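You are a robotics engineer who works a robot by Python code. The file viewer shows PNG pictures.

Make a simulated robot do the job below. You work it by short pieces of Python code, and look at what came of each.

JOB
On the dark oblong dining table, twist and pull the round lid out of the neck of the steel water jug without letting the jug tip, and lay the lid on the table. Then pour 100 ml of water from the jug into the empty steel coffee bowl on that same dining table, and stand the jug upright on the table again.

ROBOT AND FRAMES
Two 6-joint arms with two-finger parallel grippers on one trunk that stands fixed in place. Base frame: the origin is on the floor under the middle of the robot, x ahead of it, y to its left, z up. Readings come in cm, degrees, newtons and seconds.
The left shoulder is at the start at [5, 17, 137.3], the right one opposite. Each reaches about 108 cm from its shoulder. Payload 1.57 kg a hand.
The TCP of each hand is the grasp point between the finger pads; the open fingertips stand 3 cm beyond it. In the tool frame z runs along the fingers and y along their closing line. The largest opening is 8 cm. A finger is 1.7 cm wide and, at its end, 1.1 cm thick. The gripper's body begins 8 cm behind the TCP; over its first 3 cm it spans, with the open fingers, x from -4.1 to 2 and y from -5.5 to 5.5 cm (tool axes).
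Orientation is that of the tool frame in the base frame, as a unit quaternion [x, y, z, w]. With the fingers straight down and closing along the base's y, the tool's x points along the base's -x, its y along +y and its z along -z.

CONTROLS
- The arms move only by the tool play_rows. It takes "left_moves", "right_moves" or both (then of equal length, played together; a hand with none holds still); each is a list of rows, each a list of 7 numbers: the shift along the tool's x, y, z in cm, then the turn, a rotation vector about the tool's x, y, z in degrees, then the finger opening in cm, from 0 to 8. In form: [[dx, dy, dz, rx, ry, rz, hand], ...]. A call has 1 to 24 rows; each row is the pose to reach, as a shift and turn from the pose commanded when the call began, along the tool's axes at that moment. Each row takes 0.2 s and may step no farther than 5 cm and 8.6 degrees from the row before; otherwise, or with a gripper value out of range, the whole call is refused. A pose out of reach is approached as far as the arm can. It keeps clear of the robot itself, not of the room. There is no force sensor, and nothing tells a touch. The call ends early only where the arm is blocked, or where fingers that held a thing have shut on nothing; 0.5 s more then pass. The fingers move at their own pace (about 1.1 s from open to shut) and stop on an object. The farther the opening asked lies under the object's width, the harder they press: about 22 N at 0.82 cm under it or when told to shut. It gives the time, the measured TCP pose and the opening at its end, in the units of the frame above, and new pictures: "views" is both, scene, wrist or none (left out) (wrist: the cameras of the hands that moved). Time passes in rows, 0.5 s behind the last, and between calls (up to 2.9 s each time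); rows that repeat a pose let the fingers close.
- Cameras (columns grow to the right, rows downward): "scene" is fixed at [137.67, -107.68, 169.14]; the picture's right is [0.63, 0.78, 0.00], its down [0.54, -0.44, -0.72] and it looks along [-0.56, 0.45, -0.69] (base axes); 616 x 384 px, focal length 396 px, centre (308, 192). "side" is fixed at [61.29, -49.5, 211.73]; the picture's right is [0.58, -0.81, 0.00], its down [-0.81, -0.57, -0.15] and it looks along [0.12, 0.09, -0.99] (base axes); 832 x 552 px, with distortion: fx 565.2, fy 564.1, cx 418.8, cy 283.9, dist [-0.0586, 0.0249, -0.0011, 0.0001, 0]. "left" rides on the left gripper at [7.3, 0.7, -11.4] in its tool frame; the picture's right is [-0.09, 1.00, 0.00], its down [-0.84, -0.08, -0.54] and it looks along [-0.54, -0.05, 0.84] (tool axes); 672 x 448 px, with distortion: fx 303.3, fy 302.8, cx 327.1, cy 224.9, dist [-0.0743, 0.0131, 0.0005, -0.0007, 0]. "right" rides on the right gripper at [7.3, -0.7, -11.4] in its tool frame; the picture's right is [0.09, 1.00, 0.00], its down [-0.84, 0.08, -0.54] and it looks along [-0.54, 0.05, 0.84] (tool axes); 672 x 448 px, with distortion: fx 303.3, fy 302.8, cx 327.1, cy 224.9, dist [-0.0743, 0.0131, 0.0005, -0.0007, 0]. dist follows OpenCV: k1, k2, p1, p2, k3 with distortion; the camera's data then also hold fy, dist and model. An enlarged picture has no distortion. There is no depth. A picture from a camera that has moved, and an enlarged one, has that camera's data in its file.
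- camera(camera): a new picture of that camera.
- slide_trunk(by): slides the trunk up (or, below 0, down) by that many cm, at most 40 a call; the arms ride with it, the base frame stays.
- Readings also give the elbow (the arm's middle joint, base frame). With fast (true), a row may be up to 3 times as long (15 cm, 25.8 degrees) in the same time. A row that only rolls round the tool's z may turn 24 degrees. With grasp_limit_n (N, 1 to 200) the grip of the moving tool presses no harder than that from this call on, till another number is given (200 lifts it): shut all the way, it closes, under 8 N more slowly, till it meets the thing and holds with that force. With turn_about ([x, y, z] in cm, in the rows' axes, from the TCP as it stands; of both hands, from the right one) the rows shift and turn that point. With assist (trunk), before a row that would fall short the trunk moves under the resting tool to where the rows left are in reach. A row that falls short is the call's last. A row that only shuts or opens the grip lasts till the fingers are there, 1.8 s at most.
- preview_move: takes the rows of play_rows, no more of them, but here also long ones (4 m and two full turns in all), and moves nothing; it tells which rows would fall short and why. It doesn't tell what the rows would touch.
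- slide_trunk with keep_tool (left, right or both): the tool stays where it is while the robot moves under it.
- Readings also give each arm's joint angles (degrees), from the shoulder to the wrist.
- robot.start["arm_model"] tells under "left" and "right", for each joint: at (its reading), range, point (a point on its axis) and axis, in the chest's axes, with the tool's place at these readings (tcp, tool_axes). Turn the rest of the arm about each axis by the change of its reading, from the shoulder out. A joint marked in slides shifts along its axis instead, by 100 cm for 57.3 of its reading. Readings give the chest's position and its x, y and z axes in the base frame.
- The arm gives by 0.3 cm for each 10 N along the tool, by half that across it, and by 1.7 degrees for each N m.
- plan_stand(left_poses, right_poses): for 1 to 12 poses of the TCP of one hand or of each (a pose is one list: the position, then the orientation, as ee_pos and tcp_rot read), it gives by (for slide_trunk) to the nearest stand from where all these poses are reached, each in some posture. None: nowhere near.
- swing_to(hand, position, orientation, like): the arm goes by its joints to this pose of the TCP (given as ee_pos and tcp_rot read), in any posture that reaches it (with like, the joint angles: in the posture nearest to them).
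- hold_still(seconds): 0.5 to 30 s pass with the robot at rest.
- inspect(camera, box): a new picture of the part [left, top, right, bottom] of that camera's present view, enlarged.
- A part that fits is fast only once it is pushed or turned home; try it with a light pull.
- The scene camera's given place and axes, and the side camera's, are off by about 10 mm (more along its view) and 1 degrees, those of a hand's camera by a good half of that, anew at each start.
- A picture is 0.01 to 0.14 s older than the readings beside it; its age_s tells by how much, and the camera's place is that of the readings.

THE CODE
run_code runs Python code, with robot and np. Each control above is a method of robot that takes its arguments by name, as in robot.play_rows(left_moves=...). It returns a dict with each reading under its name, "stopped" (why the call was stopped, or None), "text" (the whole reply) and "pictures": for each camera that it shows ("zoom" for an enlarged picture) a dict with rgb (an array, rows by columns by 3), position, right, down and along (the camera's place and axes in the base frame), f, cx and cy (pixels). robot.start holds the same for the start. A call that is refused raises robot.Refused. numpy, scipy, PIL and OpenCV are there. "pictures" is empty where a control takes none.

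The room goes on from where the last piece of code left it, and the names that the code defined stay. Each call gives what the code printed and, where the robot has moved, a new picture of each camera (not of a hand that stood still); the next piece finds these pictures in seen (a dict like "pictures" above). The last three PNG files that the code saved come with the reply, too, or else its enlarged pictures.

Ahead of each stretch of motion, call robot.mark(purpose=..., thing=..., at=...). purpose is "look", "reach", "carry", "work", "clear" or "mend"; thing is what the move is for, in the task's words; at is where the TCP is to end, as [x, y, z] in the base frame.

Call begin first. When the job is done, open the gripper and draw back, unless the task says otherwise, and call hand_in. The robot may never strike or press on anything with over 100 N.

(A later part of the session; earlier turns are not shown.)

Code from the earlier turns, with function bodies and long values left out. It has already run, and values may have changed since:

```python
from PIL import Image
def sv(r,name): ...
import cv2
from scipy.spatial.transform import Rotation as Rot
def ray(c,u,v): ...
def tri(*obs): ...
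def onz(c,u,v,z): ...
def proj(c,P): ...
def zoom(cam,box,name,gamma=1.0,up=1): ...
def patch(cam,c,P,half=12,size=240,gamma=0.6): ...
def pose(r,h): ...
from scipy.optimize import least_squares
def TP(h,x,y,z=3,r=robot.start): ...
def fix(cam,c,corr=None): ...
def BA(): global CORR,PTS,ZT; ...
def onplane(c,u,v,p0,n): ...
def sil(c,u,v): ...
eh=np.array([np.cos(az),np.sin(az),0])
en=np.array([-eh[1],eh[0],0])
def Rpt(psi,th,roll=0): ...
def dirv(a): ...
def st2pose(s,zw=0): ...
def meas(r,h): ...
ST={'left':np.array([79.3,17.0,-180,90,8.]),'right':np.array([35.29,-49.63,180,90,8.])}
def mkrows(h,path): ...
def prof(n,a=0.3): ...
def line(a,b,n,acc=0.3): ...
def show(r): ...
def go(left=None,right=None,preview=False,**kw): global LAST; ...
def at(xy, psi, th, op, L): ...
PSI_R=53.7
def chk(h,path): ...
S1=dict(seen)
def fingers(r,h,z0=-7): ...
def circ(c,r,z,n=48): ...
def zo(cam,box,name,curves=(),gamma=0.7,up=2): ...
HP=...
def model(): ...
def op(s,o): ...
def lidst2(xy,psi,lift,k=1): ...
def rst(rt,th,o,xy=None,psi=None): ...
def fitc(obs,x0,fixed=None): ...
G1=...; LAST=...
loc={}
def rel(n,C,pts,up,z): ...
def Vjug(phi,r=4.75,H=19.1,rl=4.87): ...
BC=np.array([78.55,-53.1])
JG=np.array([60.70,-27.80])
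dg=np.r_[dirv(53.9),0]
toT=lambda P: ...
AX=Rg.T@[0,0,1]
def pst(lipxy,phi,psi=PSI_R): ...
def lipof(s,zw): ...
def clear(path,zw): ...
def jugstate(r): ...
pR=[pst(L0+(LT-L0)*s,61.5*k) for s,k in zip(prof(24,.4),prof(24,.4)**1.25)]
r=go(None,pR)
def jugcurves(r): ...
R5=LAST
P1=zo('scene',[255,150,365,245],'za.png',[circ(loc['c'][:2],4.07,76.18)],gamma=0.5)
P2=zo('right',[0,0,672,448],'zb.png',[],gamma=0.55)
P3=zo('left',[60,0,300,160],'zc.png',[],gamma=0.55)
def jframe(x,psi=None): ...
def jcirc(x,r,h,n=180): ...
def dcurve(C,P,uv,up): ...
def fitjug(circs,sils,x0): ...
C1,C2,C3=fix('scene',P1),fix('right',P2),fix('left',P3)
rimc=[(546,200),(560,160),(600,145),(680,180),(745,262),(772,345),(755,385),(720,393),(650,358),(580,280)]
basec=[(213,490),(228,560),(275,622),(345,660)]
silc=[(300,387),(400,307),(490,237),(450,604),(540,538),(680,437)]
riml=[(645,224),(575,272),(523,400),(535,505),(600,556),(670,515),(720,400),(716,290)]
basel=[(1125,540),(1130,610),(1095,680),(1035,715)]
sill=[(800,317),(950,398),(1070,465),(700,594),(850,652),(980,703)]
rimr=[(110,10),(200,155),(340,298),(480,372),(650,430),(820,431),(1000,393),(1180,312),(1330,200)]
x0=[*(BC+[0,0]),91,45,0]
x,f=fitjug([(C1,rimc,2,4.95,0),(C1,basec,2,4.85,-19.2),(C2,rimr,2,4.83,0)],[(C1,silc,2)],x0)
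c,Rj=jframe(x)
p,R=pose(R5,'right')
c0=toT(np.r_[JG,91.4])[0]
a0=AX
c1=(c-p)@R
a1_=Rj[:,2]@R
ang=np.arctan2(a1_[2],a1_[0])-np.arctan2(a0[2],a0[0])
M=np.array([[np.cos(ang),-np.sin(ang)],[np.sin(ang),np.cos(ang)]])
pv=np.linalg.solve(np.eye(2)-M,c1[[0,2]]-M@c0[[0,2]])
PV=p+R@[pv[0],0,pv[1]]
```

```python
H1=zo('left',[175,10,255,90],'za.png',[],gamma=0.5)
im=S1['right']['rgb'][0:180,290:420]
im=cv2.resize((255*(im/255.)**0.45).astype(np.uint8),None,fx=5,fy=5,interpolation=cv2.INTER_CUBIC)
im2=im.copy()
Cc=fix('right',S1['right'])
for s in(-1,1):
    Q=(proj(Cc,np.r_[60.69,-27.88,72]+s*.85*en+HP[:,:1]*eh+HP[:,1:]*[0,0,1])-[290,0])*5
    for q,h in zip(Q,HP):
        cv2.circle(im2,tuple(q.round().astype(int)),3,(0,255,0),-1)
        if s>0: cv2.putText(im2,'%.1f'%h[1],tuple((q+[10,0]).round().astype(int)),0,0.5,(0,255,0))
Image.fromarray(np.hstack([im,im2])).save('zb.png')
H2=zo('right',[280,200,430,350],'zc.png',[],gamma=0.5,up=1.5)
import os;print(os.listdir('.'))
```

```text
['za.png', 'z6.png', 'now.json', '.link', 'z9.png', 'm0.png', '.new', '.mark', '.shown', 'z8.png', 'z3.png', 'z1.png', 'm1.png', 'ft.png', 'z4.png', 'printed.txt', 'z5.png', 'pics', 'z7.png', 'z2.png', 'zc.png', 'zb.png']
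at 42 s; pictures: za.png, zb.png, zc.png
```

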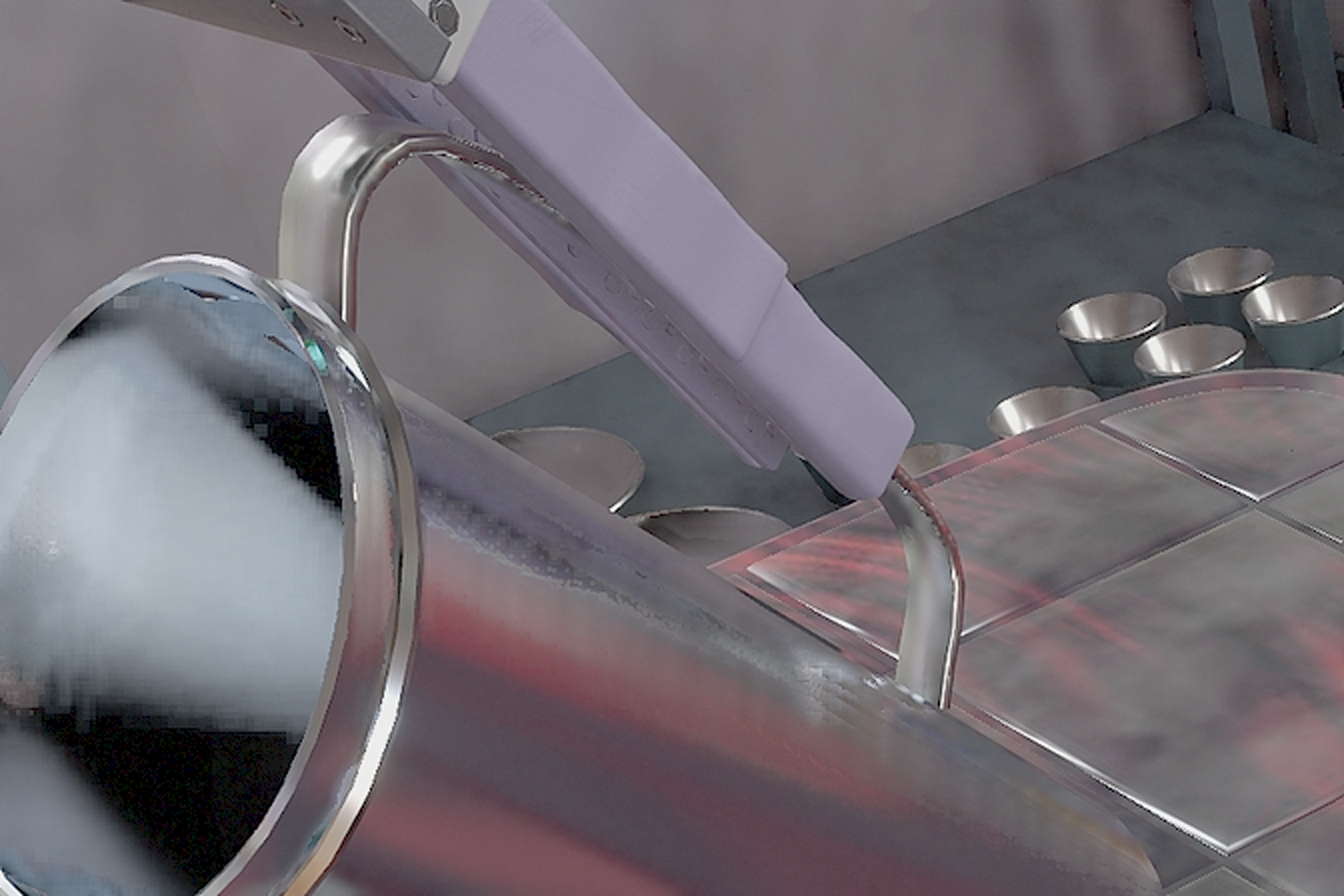

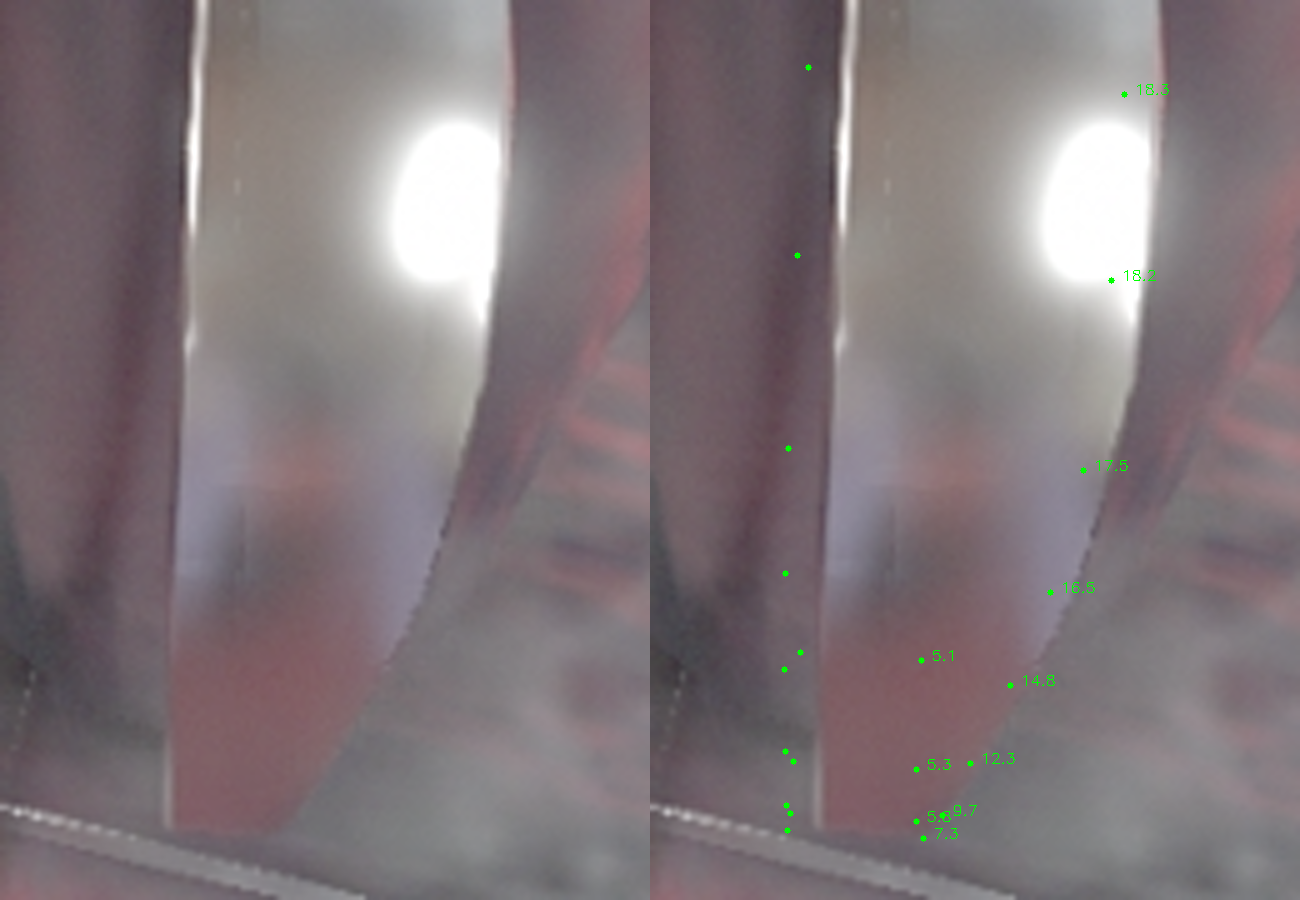

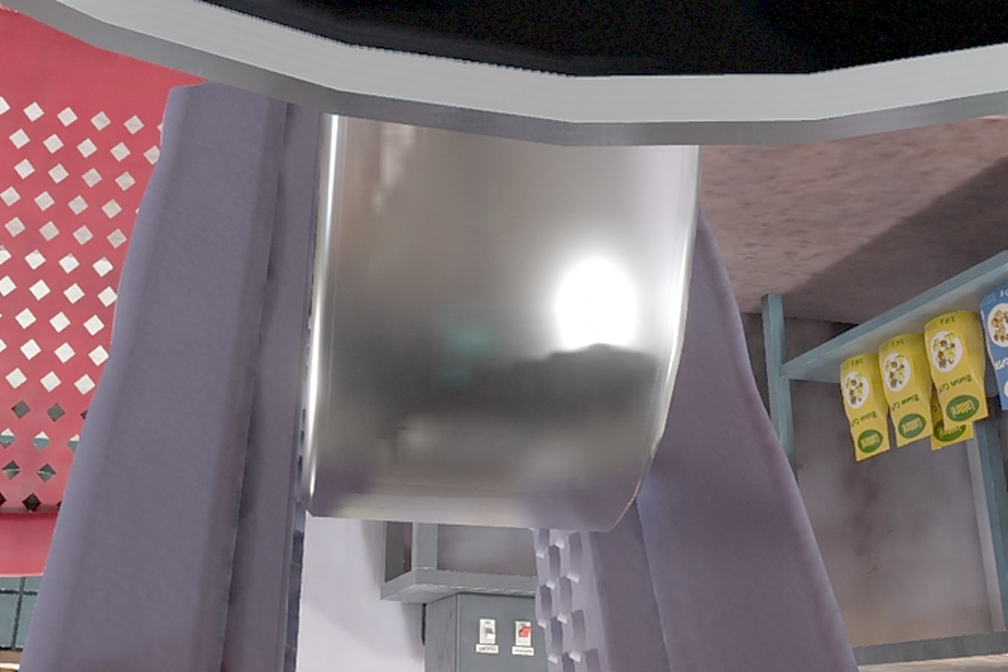

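```python
JM=BC-15.7*dirv(PSI_R)
def jugT(th):  # jug points in tool frame for hand pitch th (free pin above 101.5)
    a=np.radians(-max(0,th-101.3));M=np.array([[np.cos(a),0,-np.sin(a)],[0,1,0],[np.sin(a),0,np.cos(a)]]);pv=np.array([1.0,0,-4.2])
    return lambda P:(np.atleast_2d(P)-pv)@M.T+pv
FOOT=toT(np.r_[JG,72.15]+4.88*dg)[0]
def footof(s): p,R=st2pose(s,112);return p+R@jugT(s[3])(FOOT)[0]
F0=footof(ST['right'])[:2];F1=JM+4.88*dirv(PSI_R);print(F0,F1)
pR=[]
for k in prof(22,.4):
    s=np.array([0,0,PSI_R,121.5-61.5*k,0]);s[:2]=F0+(F1-F0)*k-footof(s)[:2];pR.append(s)
chk('right',pR);print([round(footof(s)[2]-72.15,1) for s in pR])
robot.mark(purpose='mend',thing='steel water jug, swung in the grip: stand it up to grip the handle lower',at=[float(a) for a in st2pose(pR[-1],102.75)[0]])
r=go(None,pR);jugstate(r)
G2=r['pictures'].get('right') or robot.camera(camera='right')['pictures']['right']
Image.fromarray(np.hstack([G1['rgb'],G2['rgb']])).save('zb.png')
a1=zo('scene',[220,150,350,260],'za.png',jugcurves(r),gamma=0.55)
```

```text
[ 71.95 -62.23] [ 72.14 -61.82]
right reach 80.5 82.7 bend 90.0 96.7
[np.float64(3.6), np.float64(3.5), np.float64(3.2), np.float64(2.9), np.float64(2.6), np.float64(2.3), np.float64(2.0), np.float64(1.8), np.float64(1.6), np.float64(1.6), np.float64(1.8), np.float64(2.2), np.float64(2.7), np.float64(3.4), np.float64(4.3), np.float64(5.2), np.float64(6.2), np.float64(7.2), np.float64(8.0), np.float64(8.6), np.float64(9.0), np.float64(9.2)]
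t 47.3 stopped None chest [0.03, -0.27, 112.09]
left meas [ 48.49   6.06 -87.93  20.8    3.44 112.     0.15] cmd [ 48.52   6.14 -88.    20.91   3.5 ] tcp [49.21, -14.49, 104.19] q [-13.9, 0.0, 0.6, 2.1, 68.5, -75.2, 95.9]
right meas [ 58.38 -80.18  53.68  59.84   1.65 111.85  -0.06] cmd [ 58.49 -80.12  53.7   60.     0.  ] tcp [64.91, -71.26, 92.83] q [49.7, 0.0, 12.2, 12.2, 29.3, -96.7, 78.4]
tilt 0.18 lip [ 72.09 -61.66 100.47] along -10.73 across 0.14 low 9.02
at 47 s; pictures: scene, right, side, zb.png, za.png
```

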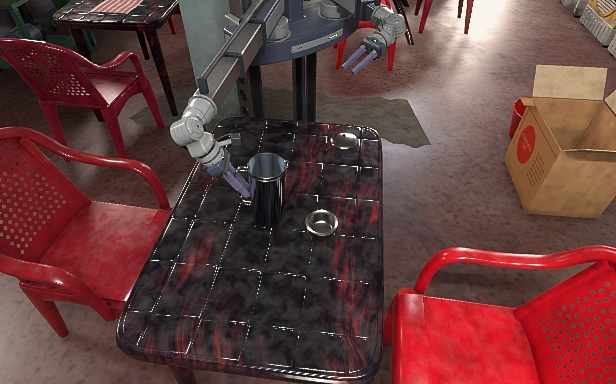

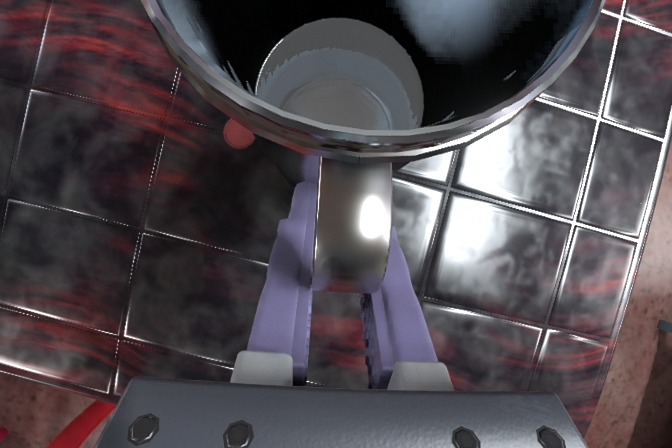

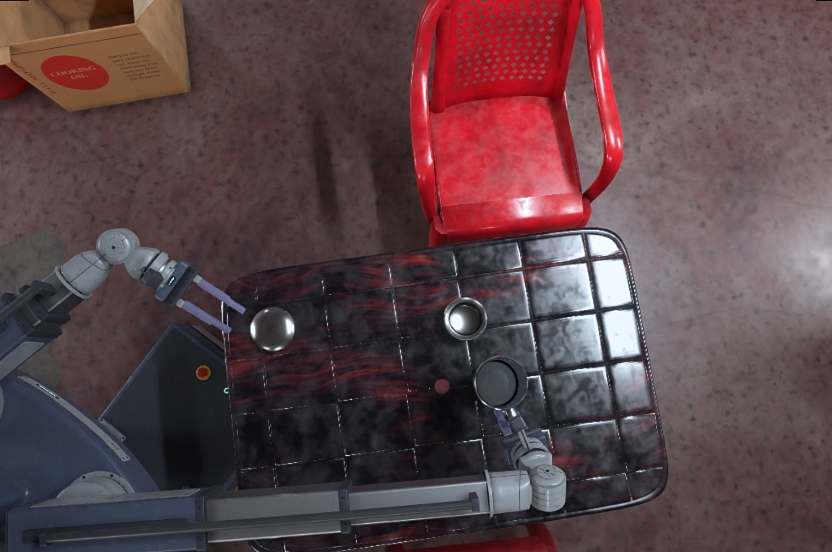

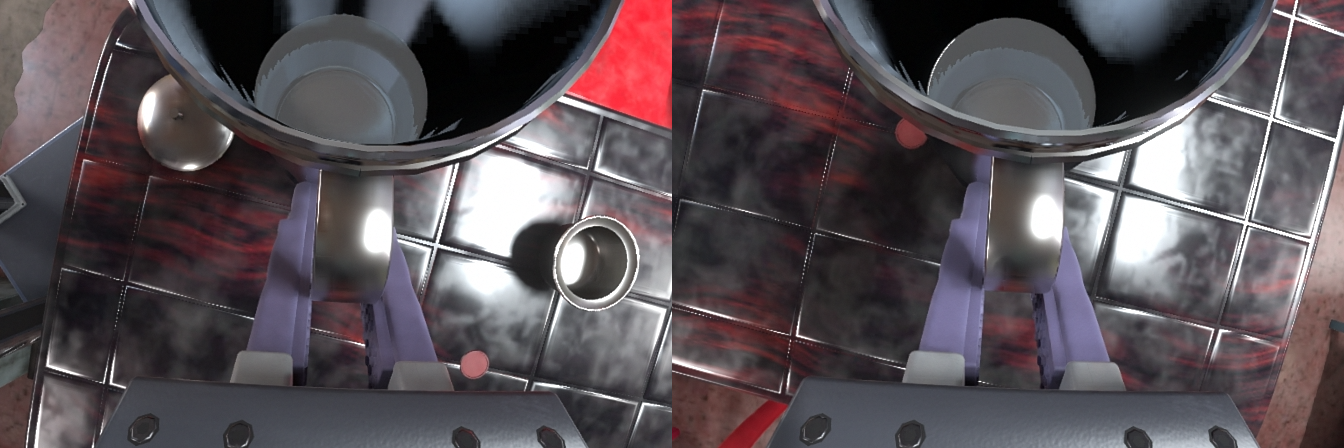

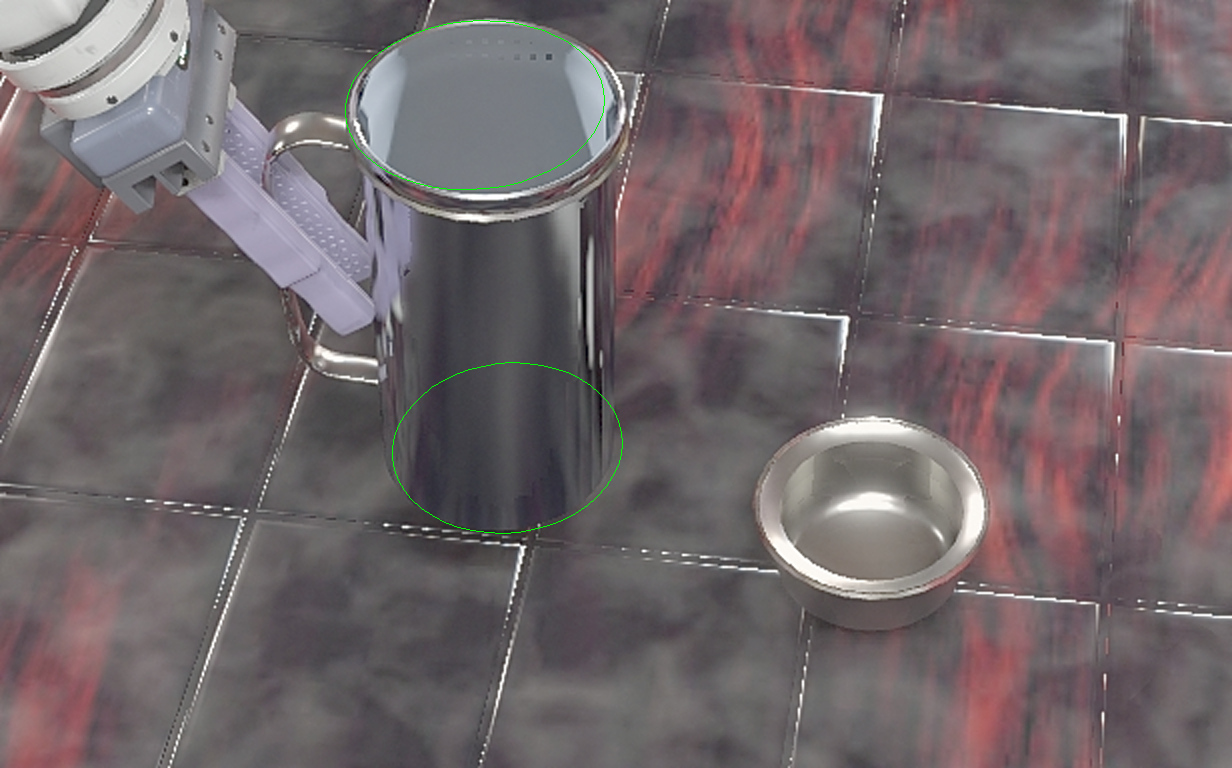

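```python
r=robot.slide_trunk(by=-9.0);LAST=r;show(r);jugstate(r)
Q1=zo('scene',[220,160,350,270],'za.png',jugcurves(r),gamma=0.55)
Q2=zo('side',[455,340,545,430],'zb.png',jugcurves(r),gamma=0.6,up=1.5)
```

```text
t 48.7 stopped None chest [0.07, -0.18, 103.09]
left meas [ 48.7    6.14 -87.93  20.8    3.44 102.97   0.15] cmd [ 48.52   6.14 -88.    20.91   3.5 ] tcp [49.42, -14.41, 95.16] q [-13.9, 0.0, 0.6, 2.1, 68.4, -75.2, 95.9]
right meas [ 58.1  -80.4   53.55  58.82   1.65 102.77   0.01] cmd [ 58.49 -80.12  53.7   60.     0.  ] tcp [64.87, -71.24, 83.95] q [50.0, 0.0, 12.2, 12.2, 30.5, -97.1, 78.3]
tilt 1.05 lip [ 71.98 -61.77  91.8 ] along -10.87 across 0.16 low 0.20
at 49 s; pictures: scene, right, left, side, za.png, zb.png
```

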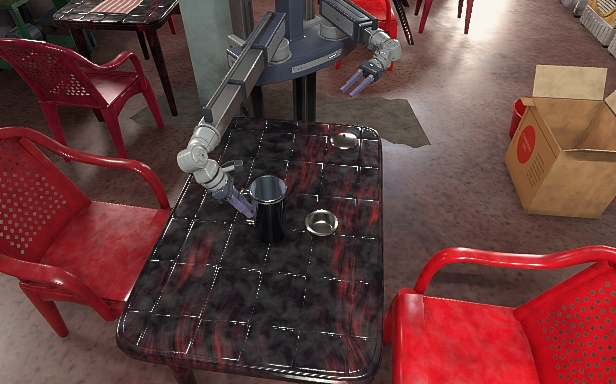

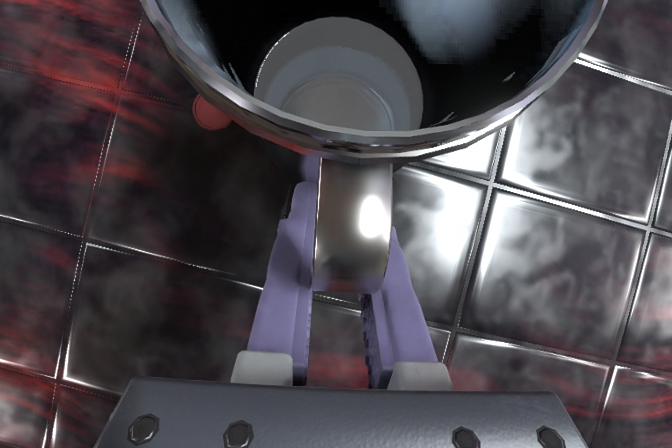

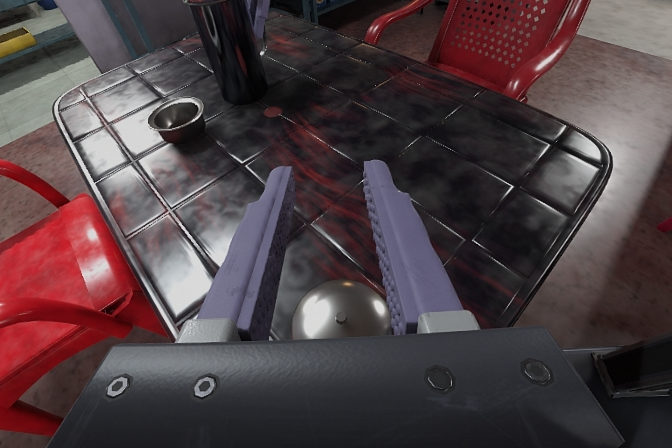

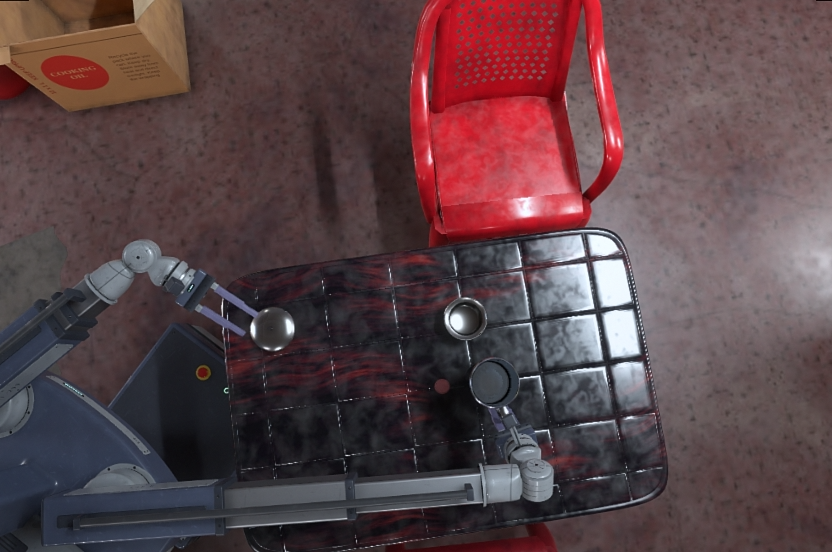

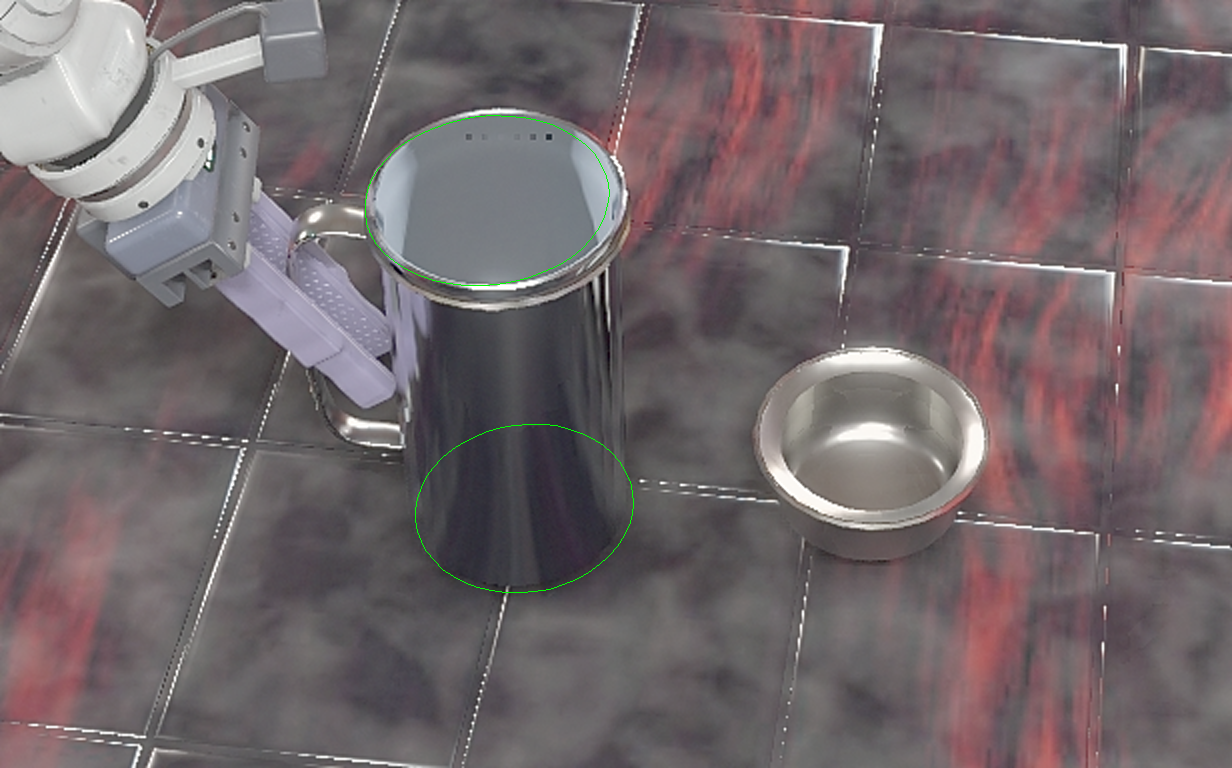

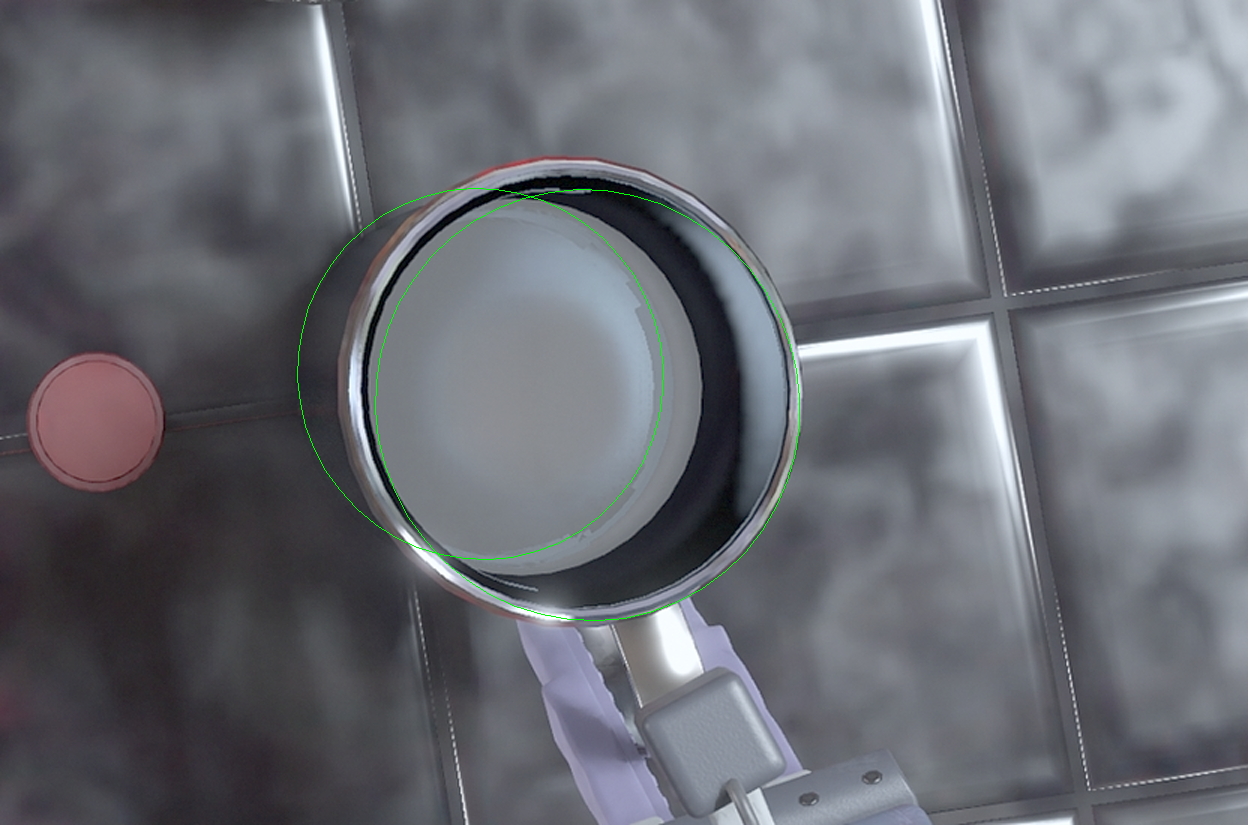

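```python
CQ1,CQ2=fix('scene',Q1),fix('side',Q2)
x,e=fitc([(CQ2,[(362,390),(425,238),(572,176),(722,240),(787,390),(722,545),(572,606),(425,542)],1.5)],[*JM,91.4,4.87],{2:91.4});print('rim',x,e)
x2,e=fitc([(CQ2,[(703,395),(680,300),(615,225),(535,199),(680,478),(610,553),(520,575)],1.5)],[*JM,80.7,4.7],{2:80.7});print('water',x2,e)
JM2=x2[:2]-(np.array([60.69,-27.80])-np.array([60.63,-27.77]));print(JM,JM2,(JM2-JM)@dirv(PSI_R),(JM2-JM)@dirv(PSI_R+90))
al=(JM2-JM)@dirv(PSI_R)
assert abs(al)<0.7
p,R=pose(LAST,'right');ac=(p[:2]-JM)@dirv(PSI_R+90);print('hand across',ac,'cmd across',(ST['right'][:2]-JM)@dirv(PSI_R+90))
JM3=JM+al*dirv(PSI_R)+ac*dirv(PSI_R+90)
tgt=rst(5.55,55,3.4,JM3)
pR=[op(ST['right'],3.4)]+line(op(ST['right'],3.4),tgt,4,.4)
robot.mark(purpose='mend',thing='handle of the steel water jug, gripped at its lower end',at=[float(a) for a in st2pose(tgt,97.0)[0]])
r=go(None,pR)
zw=meas(r,'right')[5];by=round(72.15+4.35+25*np.sin(np.radians(55))-zw,2);print(by)
Q3=zo('scene',[220,160,350,270],'zc.png',[],gamma=0.55)
cam=fix('right',robot.camera(camera='right')['pictures']['right'])['position'];print('camera r,z after',(JM3-cam[:2])@dirv(PSI_R),cam[2]+by-72.15)
if not r['stopped'] and cam[2]+by-72.15>19.5:
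    r=robot.slide_trunk(by=by);LAST=r;show(r)
    Q1=zo('scene',[220,160,350,270],'za.png',[],gamma=0.55)
    Q2=zo('left',[140,0,340,140],'zb.png',[],gamma=0.55,up=1.5)
```

```text
rim [ 69.11 -65.4   91.4    4.87] 0.046
water [ 69.08 -65.55  80.7    4.67] 0.046
[ 69.26 -65.75] [ 69.02 -65.52] 0.04926275709728829 0.3341938671669612
hand across 0.28597983774185065 cmd across 0.1745689979598353
t 51.2 stopped None chest [0.05, -0.14, 103.06]
left meas [ 48.67   6.17 -87.93  20.8    3.44 102.97   0.15] cmd [ 48.52   6.14 -88.    20.91   3.5 ] tcp [49.39, -14.38, 95.16] q [-13.9, 0.0, 0.6, 2.1, 68.5, -75.2, 95.9]
right meas [ 57.23 -81.56  53.66  54.72   3.37 102.91  -0.15] cmd [ 57.28 -81.57  53.7   55.     3.4 ] tcp [64.72, -71.3, 84.95] q [51.0, 0.0, 12.3, 12.3, 34.4, -98.5, 78.0]
-5.93
camera r,z after 7.39976645612422 19.89508600579532
t 52.5 stopped None chest [0.07, -0.06, 97.15]
left meas [ 48.5    6.02 -87.93  20.8    3.44  97.03   0.15] cmd [ 48.52   6.14 -88.    20.91   3.5 ] tcp [49.22, -14.53, 89.22] q [-13.9, 0.0, 0.6, 2.1, 68.5, -75.2, 95.9]
right meas [ 57.25 -81.72  53.66  54.72   3.37  96.92  -0.15] cmd [ 57.28 -81.57  53.7   55.     3.4 ] tcp [64.74, -71.46, 78.96] q [51.0, 0.0, 12.3, 12.3, 34.4, -98.5, 78.0]
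at 53 s; pictures: scene, right, left, side, zc.png, za.png, zb.png
```

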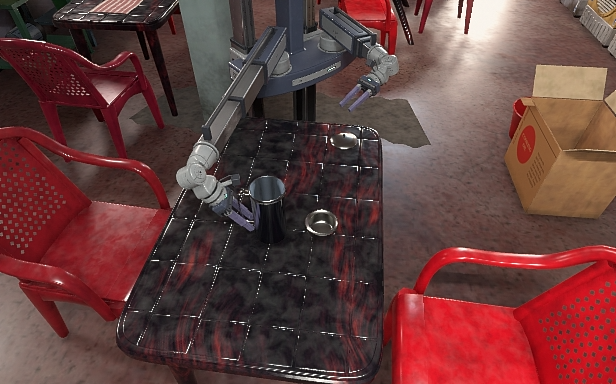

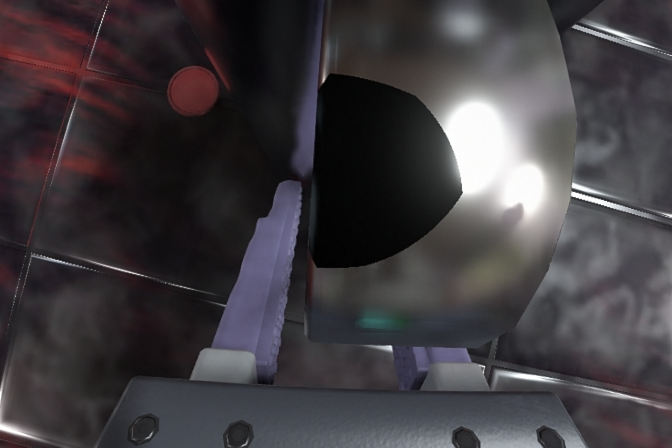

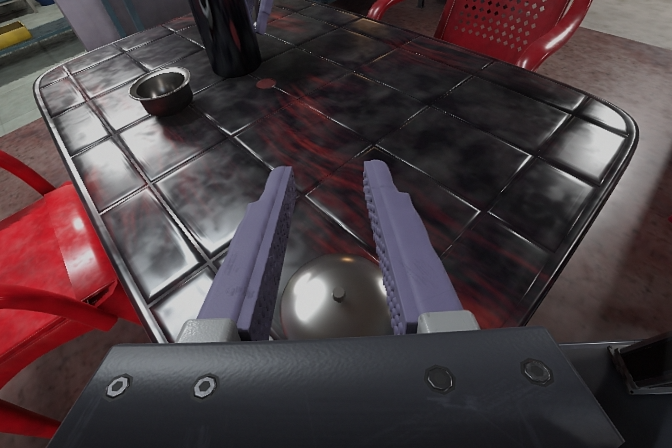

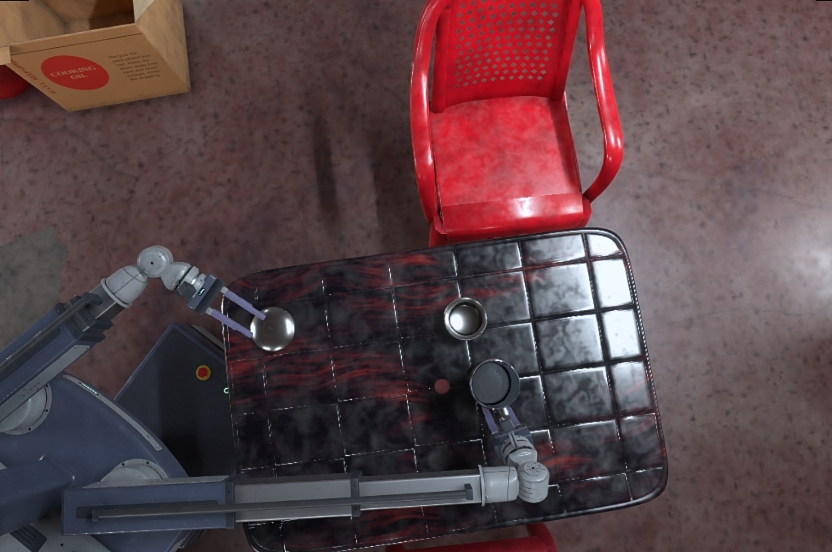

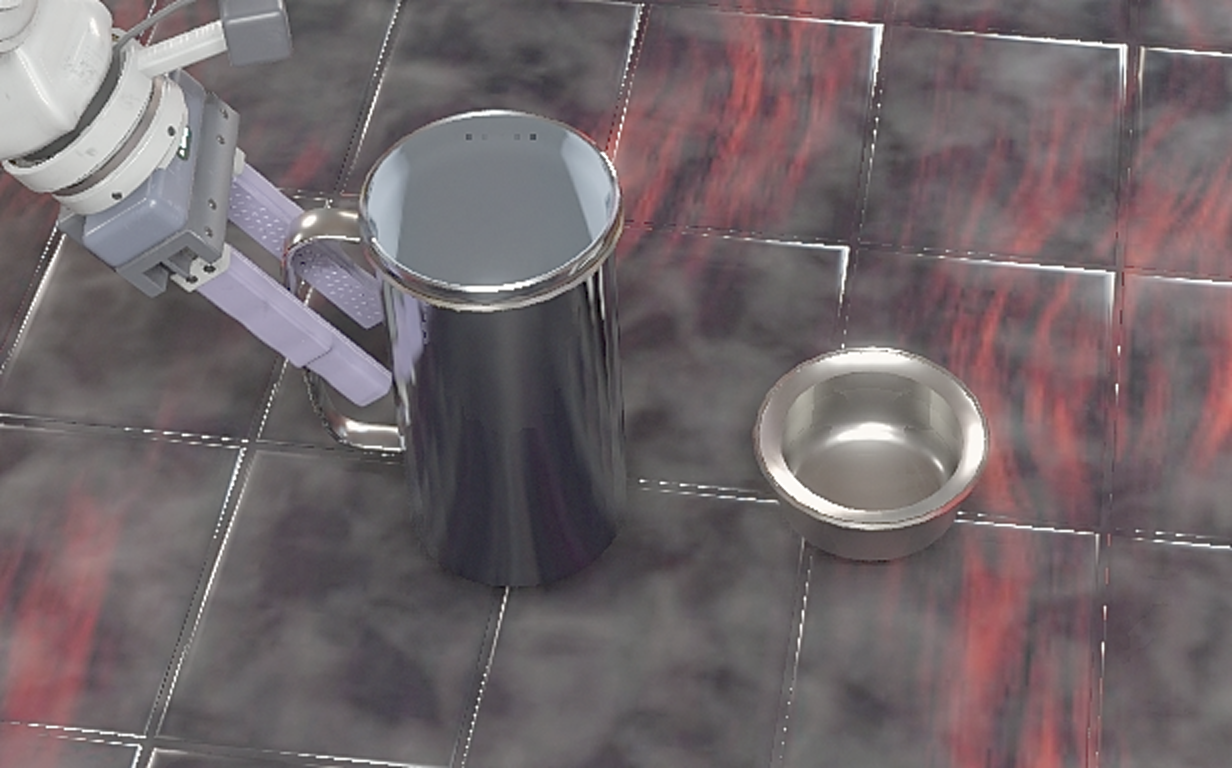

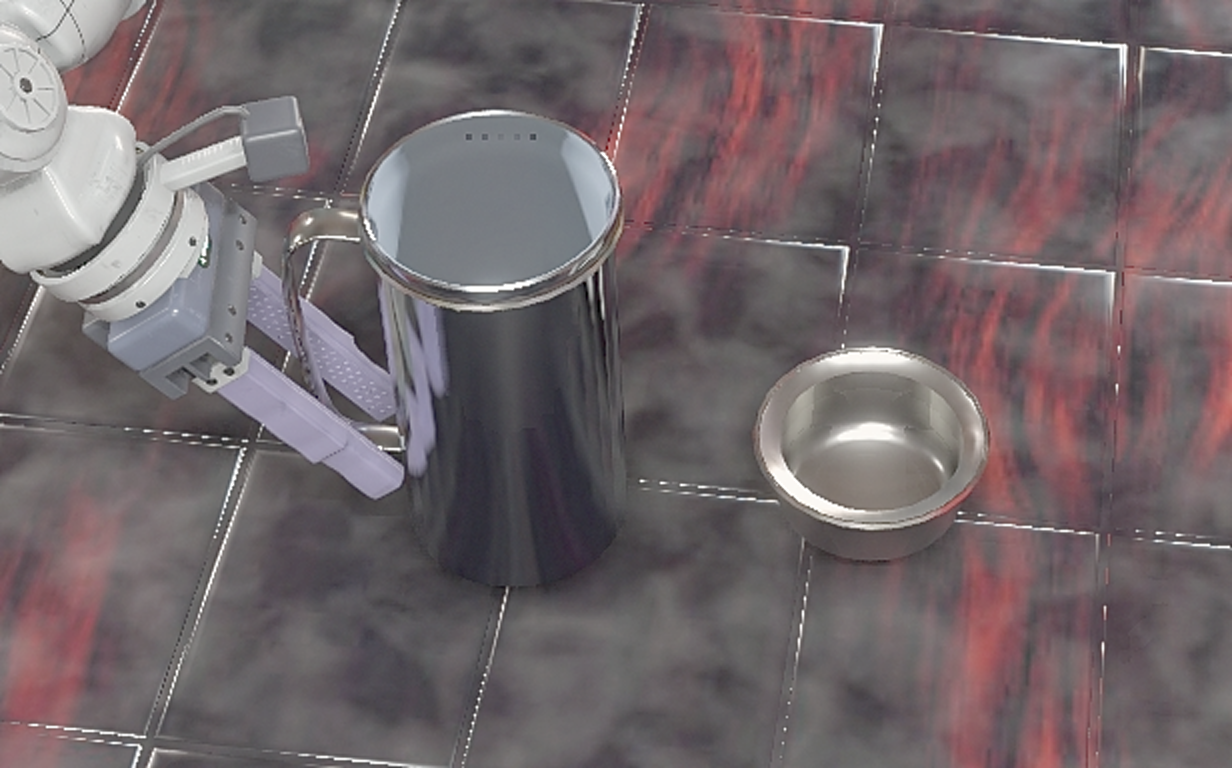

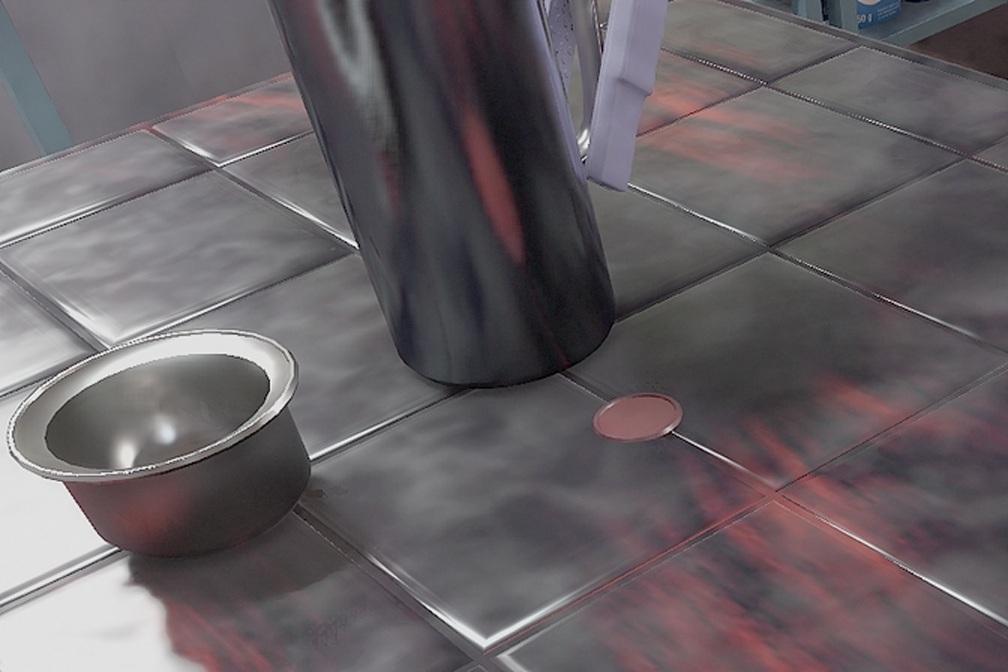

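```python
s=op(ST['right'],0)
r=go(None,[s]);RG2=r;GST2=ST['right'].copy()
Q2=zo('side',[455,340,545,430],'zb.png',[],gamma=0.6,up=1.5)
G3=robot.camera(camera='right')['pictures']['right']
if 1.1<r['right_gripper_width']<1.9:
    robot.mark(purpose='carry',thing='steel water jug, to the coffee bowl',at=[float(a) for a in st2pose(GST2,108.8)[0]])
    r=robot.slide_trunk(by=11.8);LAST=r;show(r)
    G4=robot.camera(camera='right')['pictures']['right']
    Image.fromarray(np.hstack([G3['rgb'],G4['rgb']])).save('zc.png')
    pg,Rg=pose(RG2,'right');JG=np.array([69.03,-65.63])
    Q1=zo('scene',[220,140,350,260],'za.png',jugcurves(r),gamma=0.55)
```

```text
t 53.3 stopped None chest [0.07, -0.07, 97.15]
left meas [ 48.54   5.99 -88.05  20.91   3.44  97.05   0.16] cmd [ 48.52   6.14 -88.    20.91   3.5 ] tcp [49.22, -14.55, 89.2] q [-13.9, 0.0, 0.6, 2.1, 68.4, -75.2, 95.9]
right meas [ 57.26 -81.81  53.76  54.49   1.49  96.89  -0.28] cmd [ 57.28 -81.57  53.7   55.     0.  ] tcp [64.74, -71.45, 78.98] q [51.0, 0.0, 12.3, 12.3, 34.5, -98.6, 78.0]
t 55.3 stopped None chest [0.04, -0.31, 108.89]
left meas [ 48.77   6.06 -88.05  20.91   3.44 108.86   0.16] cmd [ 48.52   6.14 -88.    20.91   3.5 ] tcp [49.45, -14.48, 101.01] q [-13.9, 0.0, 0.6, 2.1, 68.5, -75.2, 95.9]
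right meas [ 57.22 -81.61  53.86  54.91   1.5  108.82   0.07] cmd [ 57.28 -81.57  53.7   55.     0.  ] tcp [64.7, -71.41, 90.82] q [51.0, 0.0, 12.3, 12.3, 34.3, -98.3, 77.7]
at 55 s; pictures: scene, right, left, side, zb.png, zc.png, za.png
```

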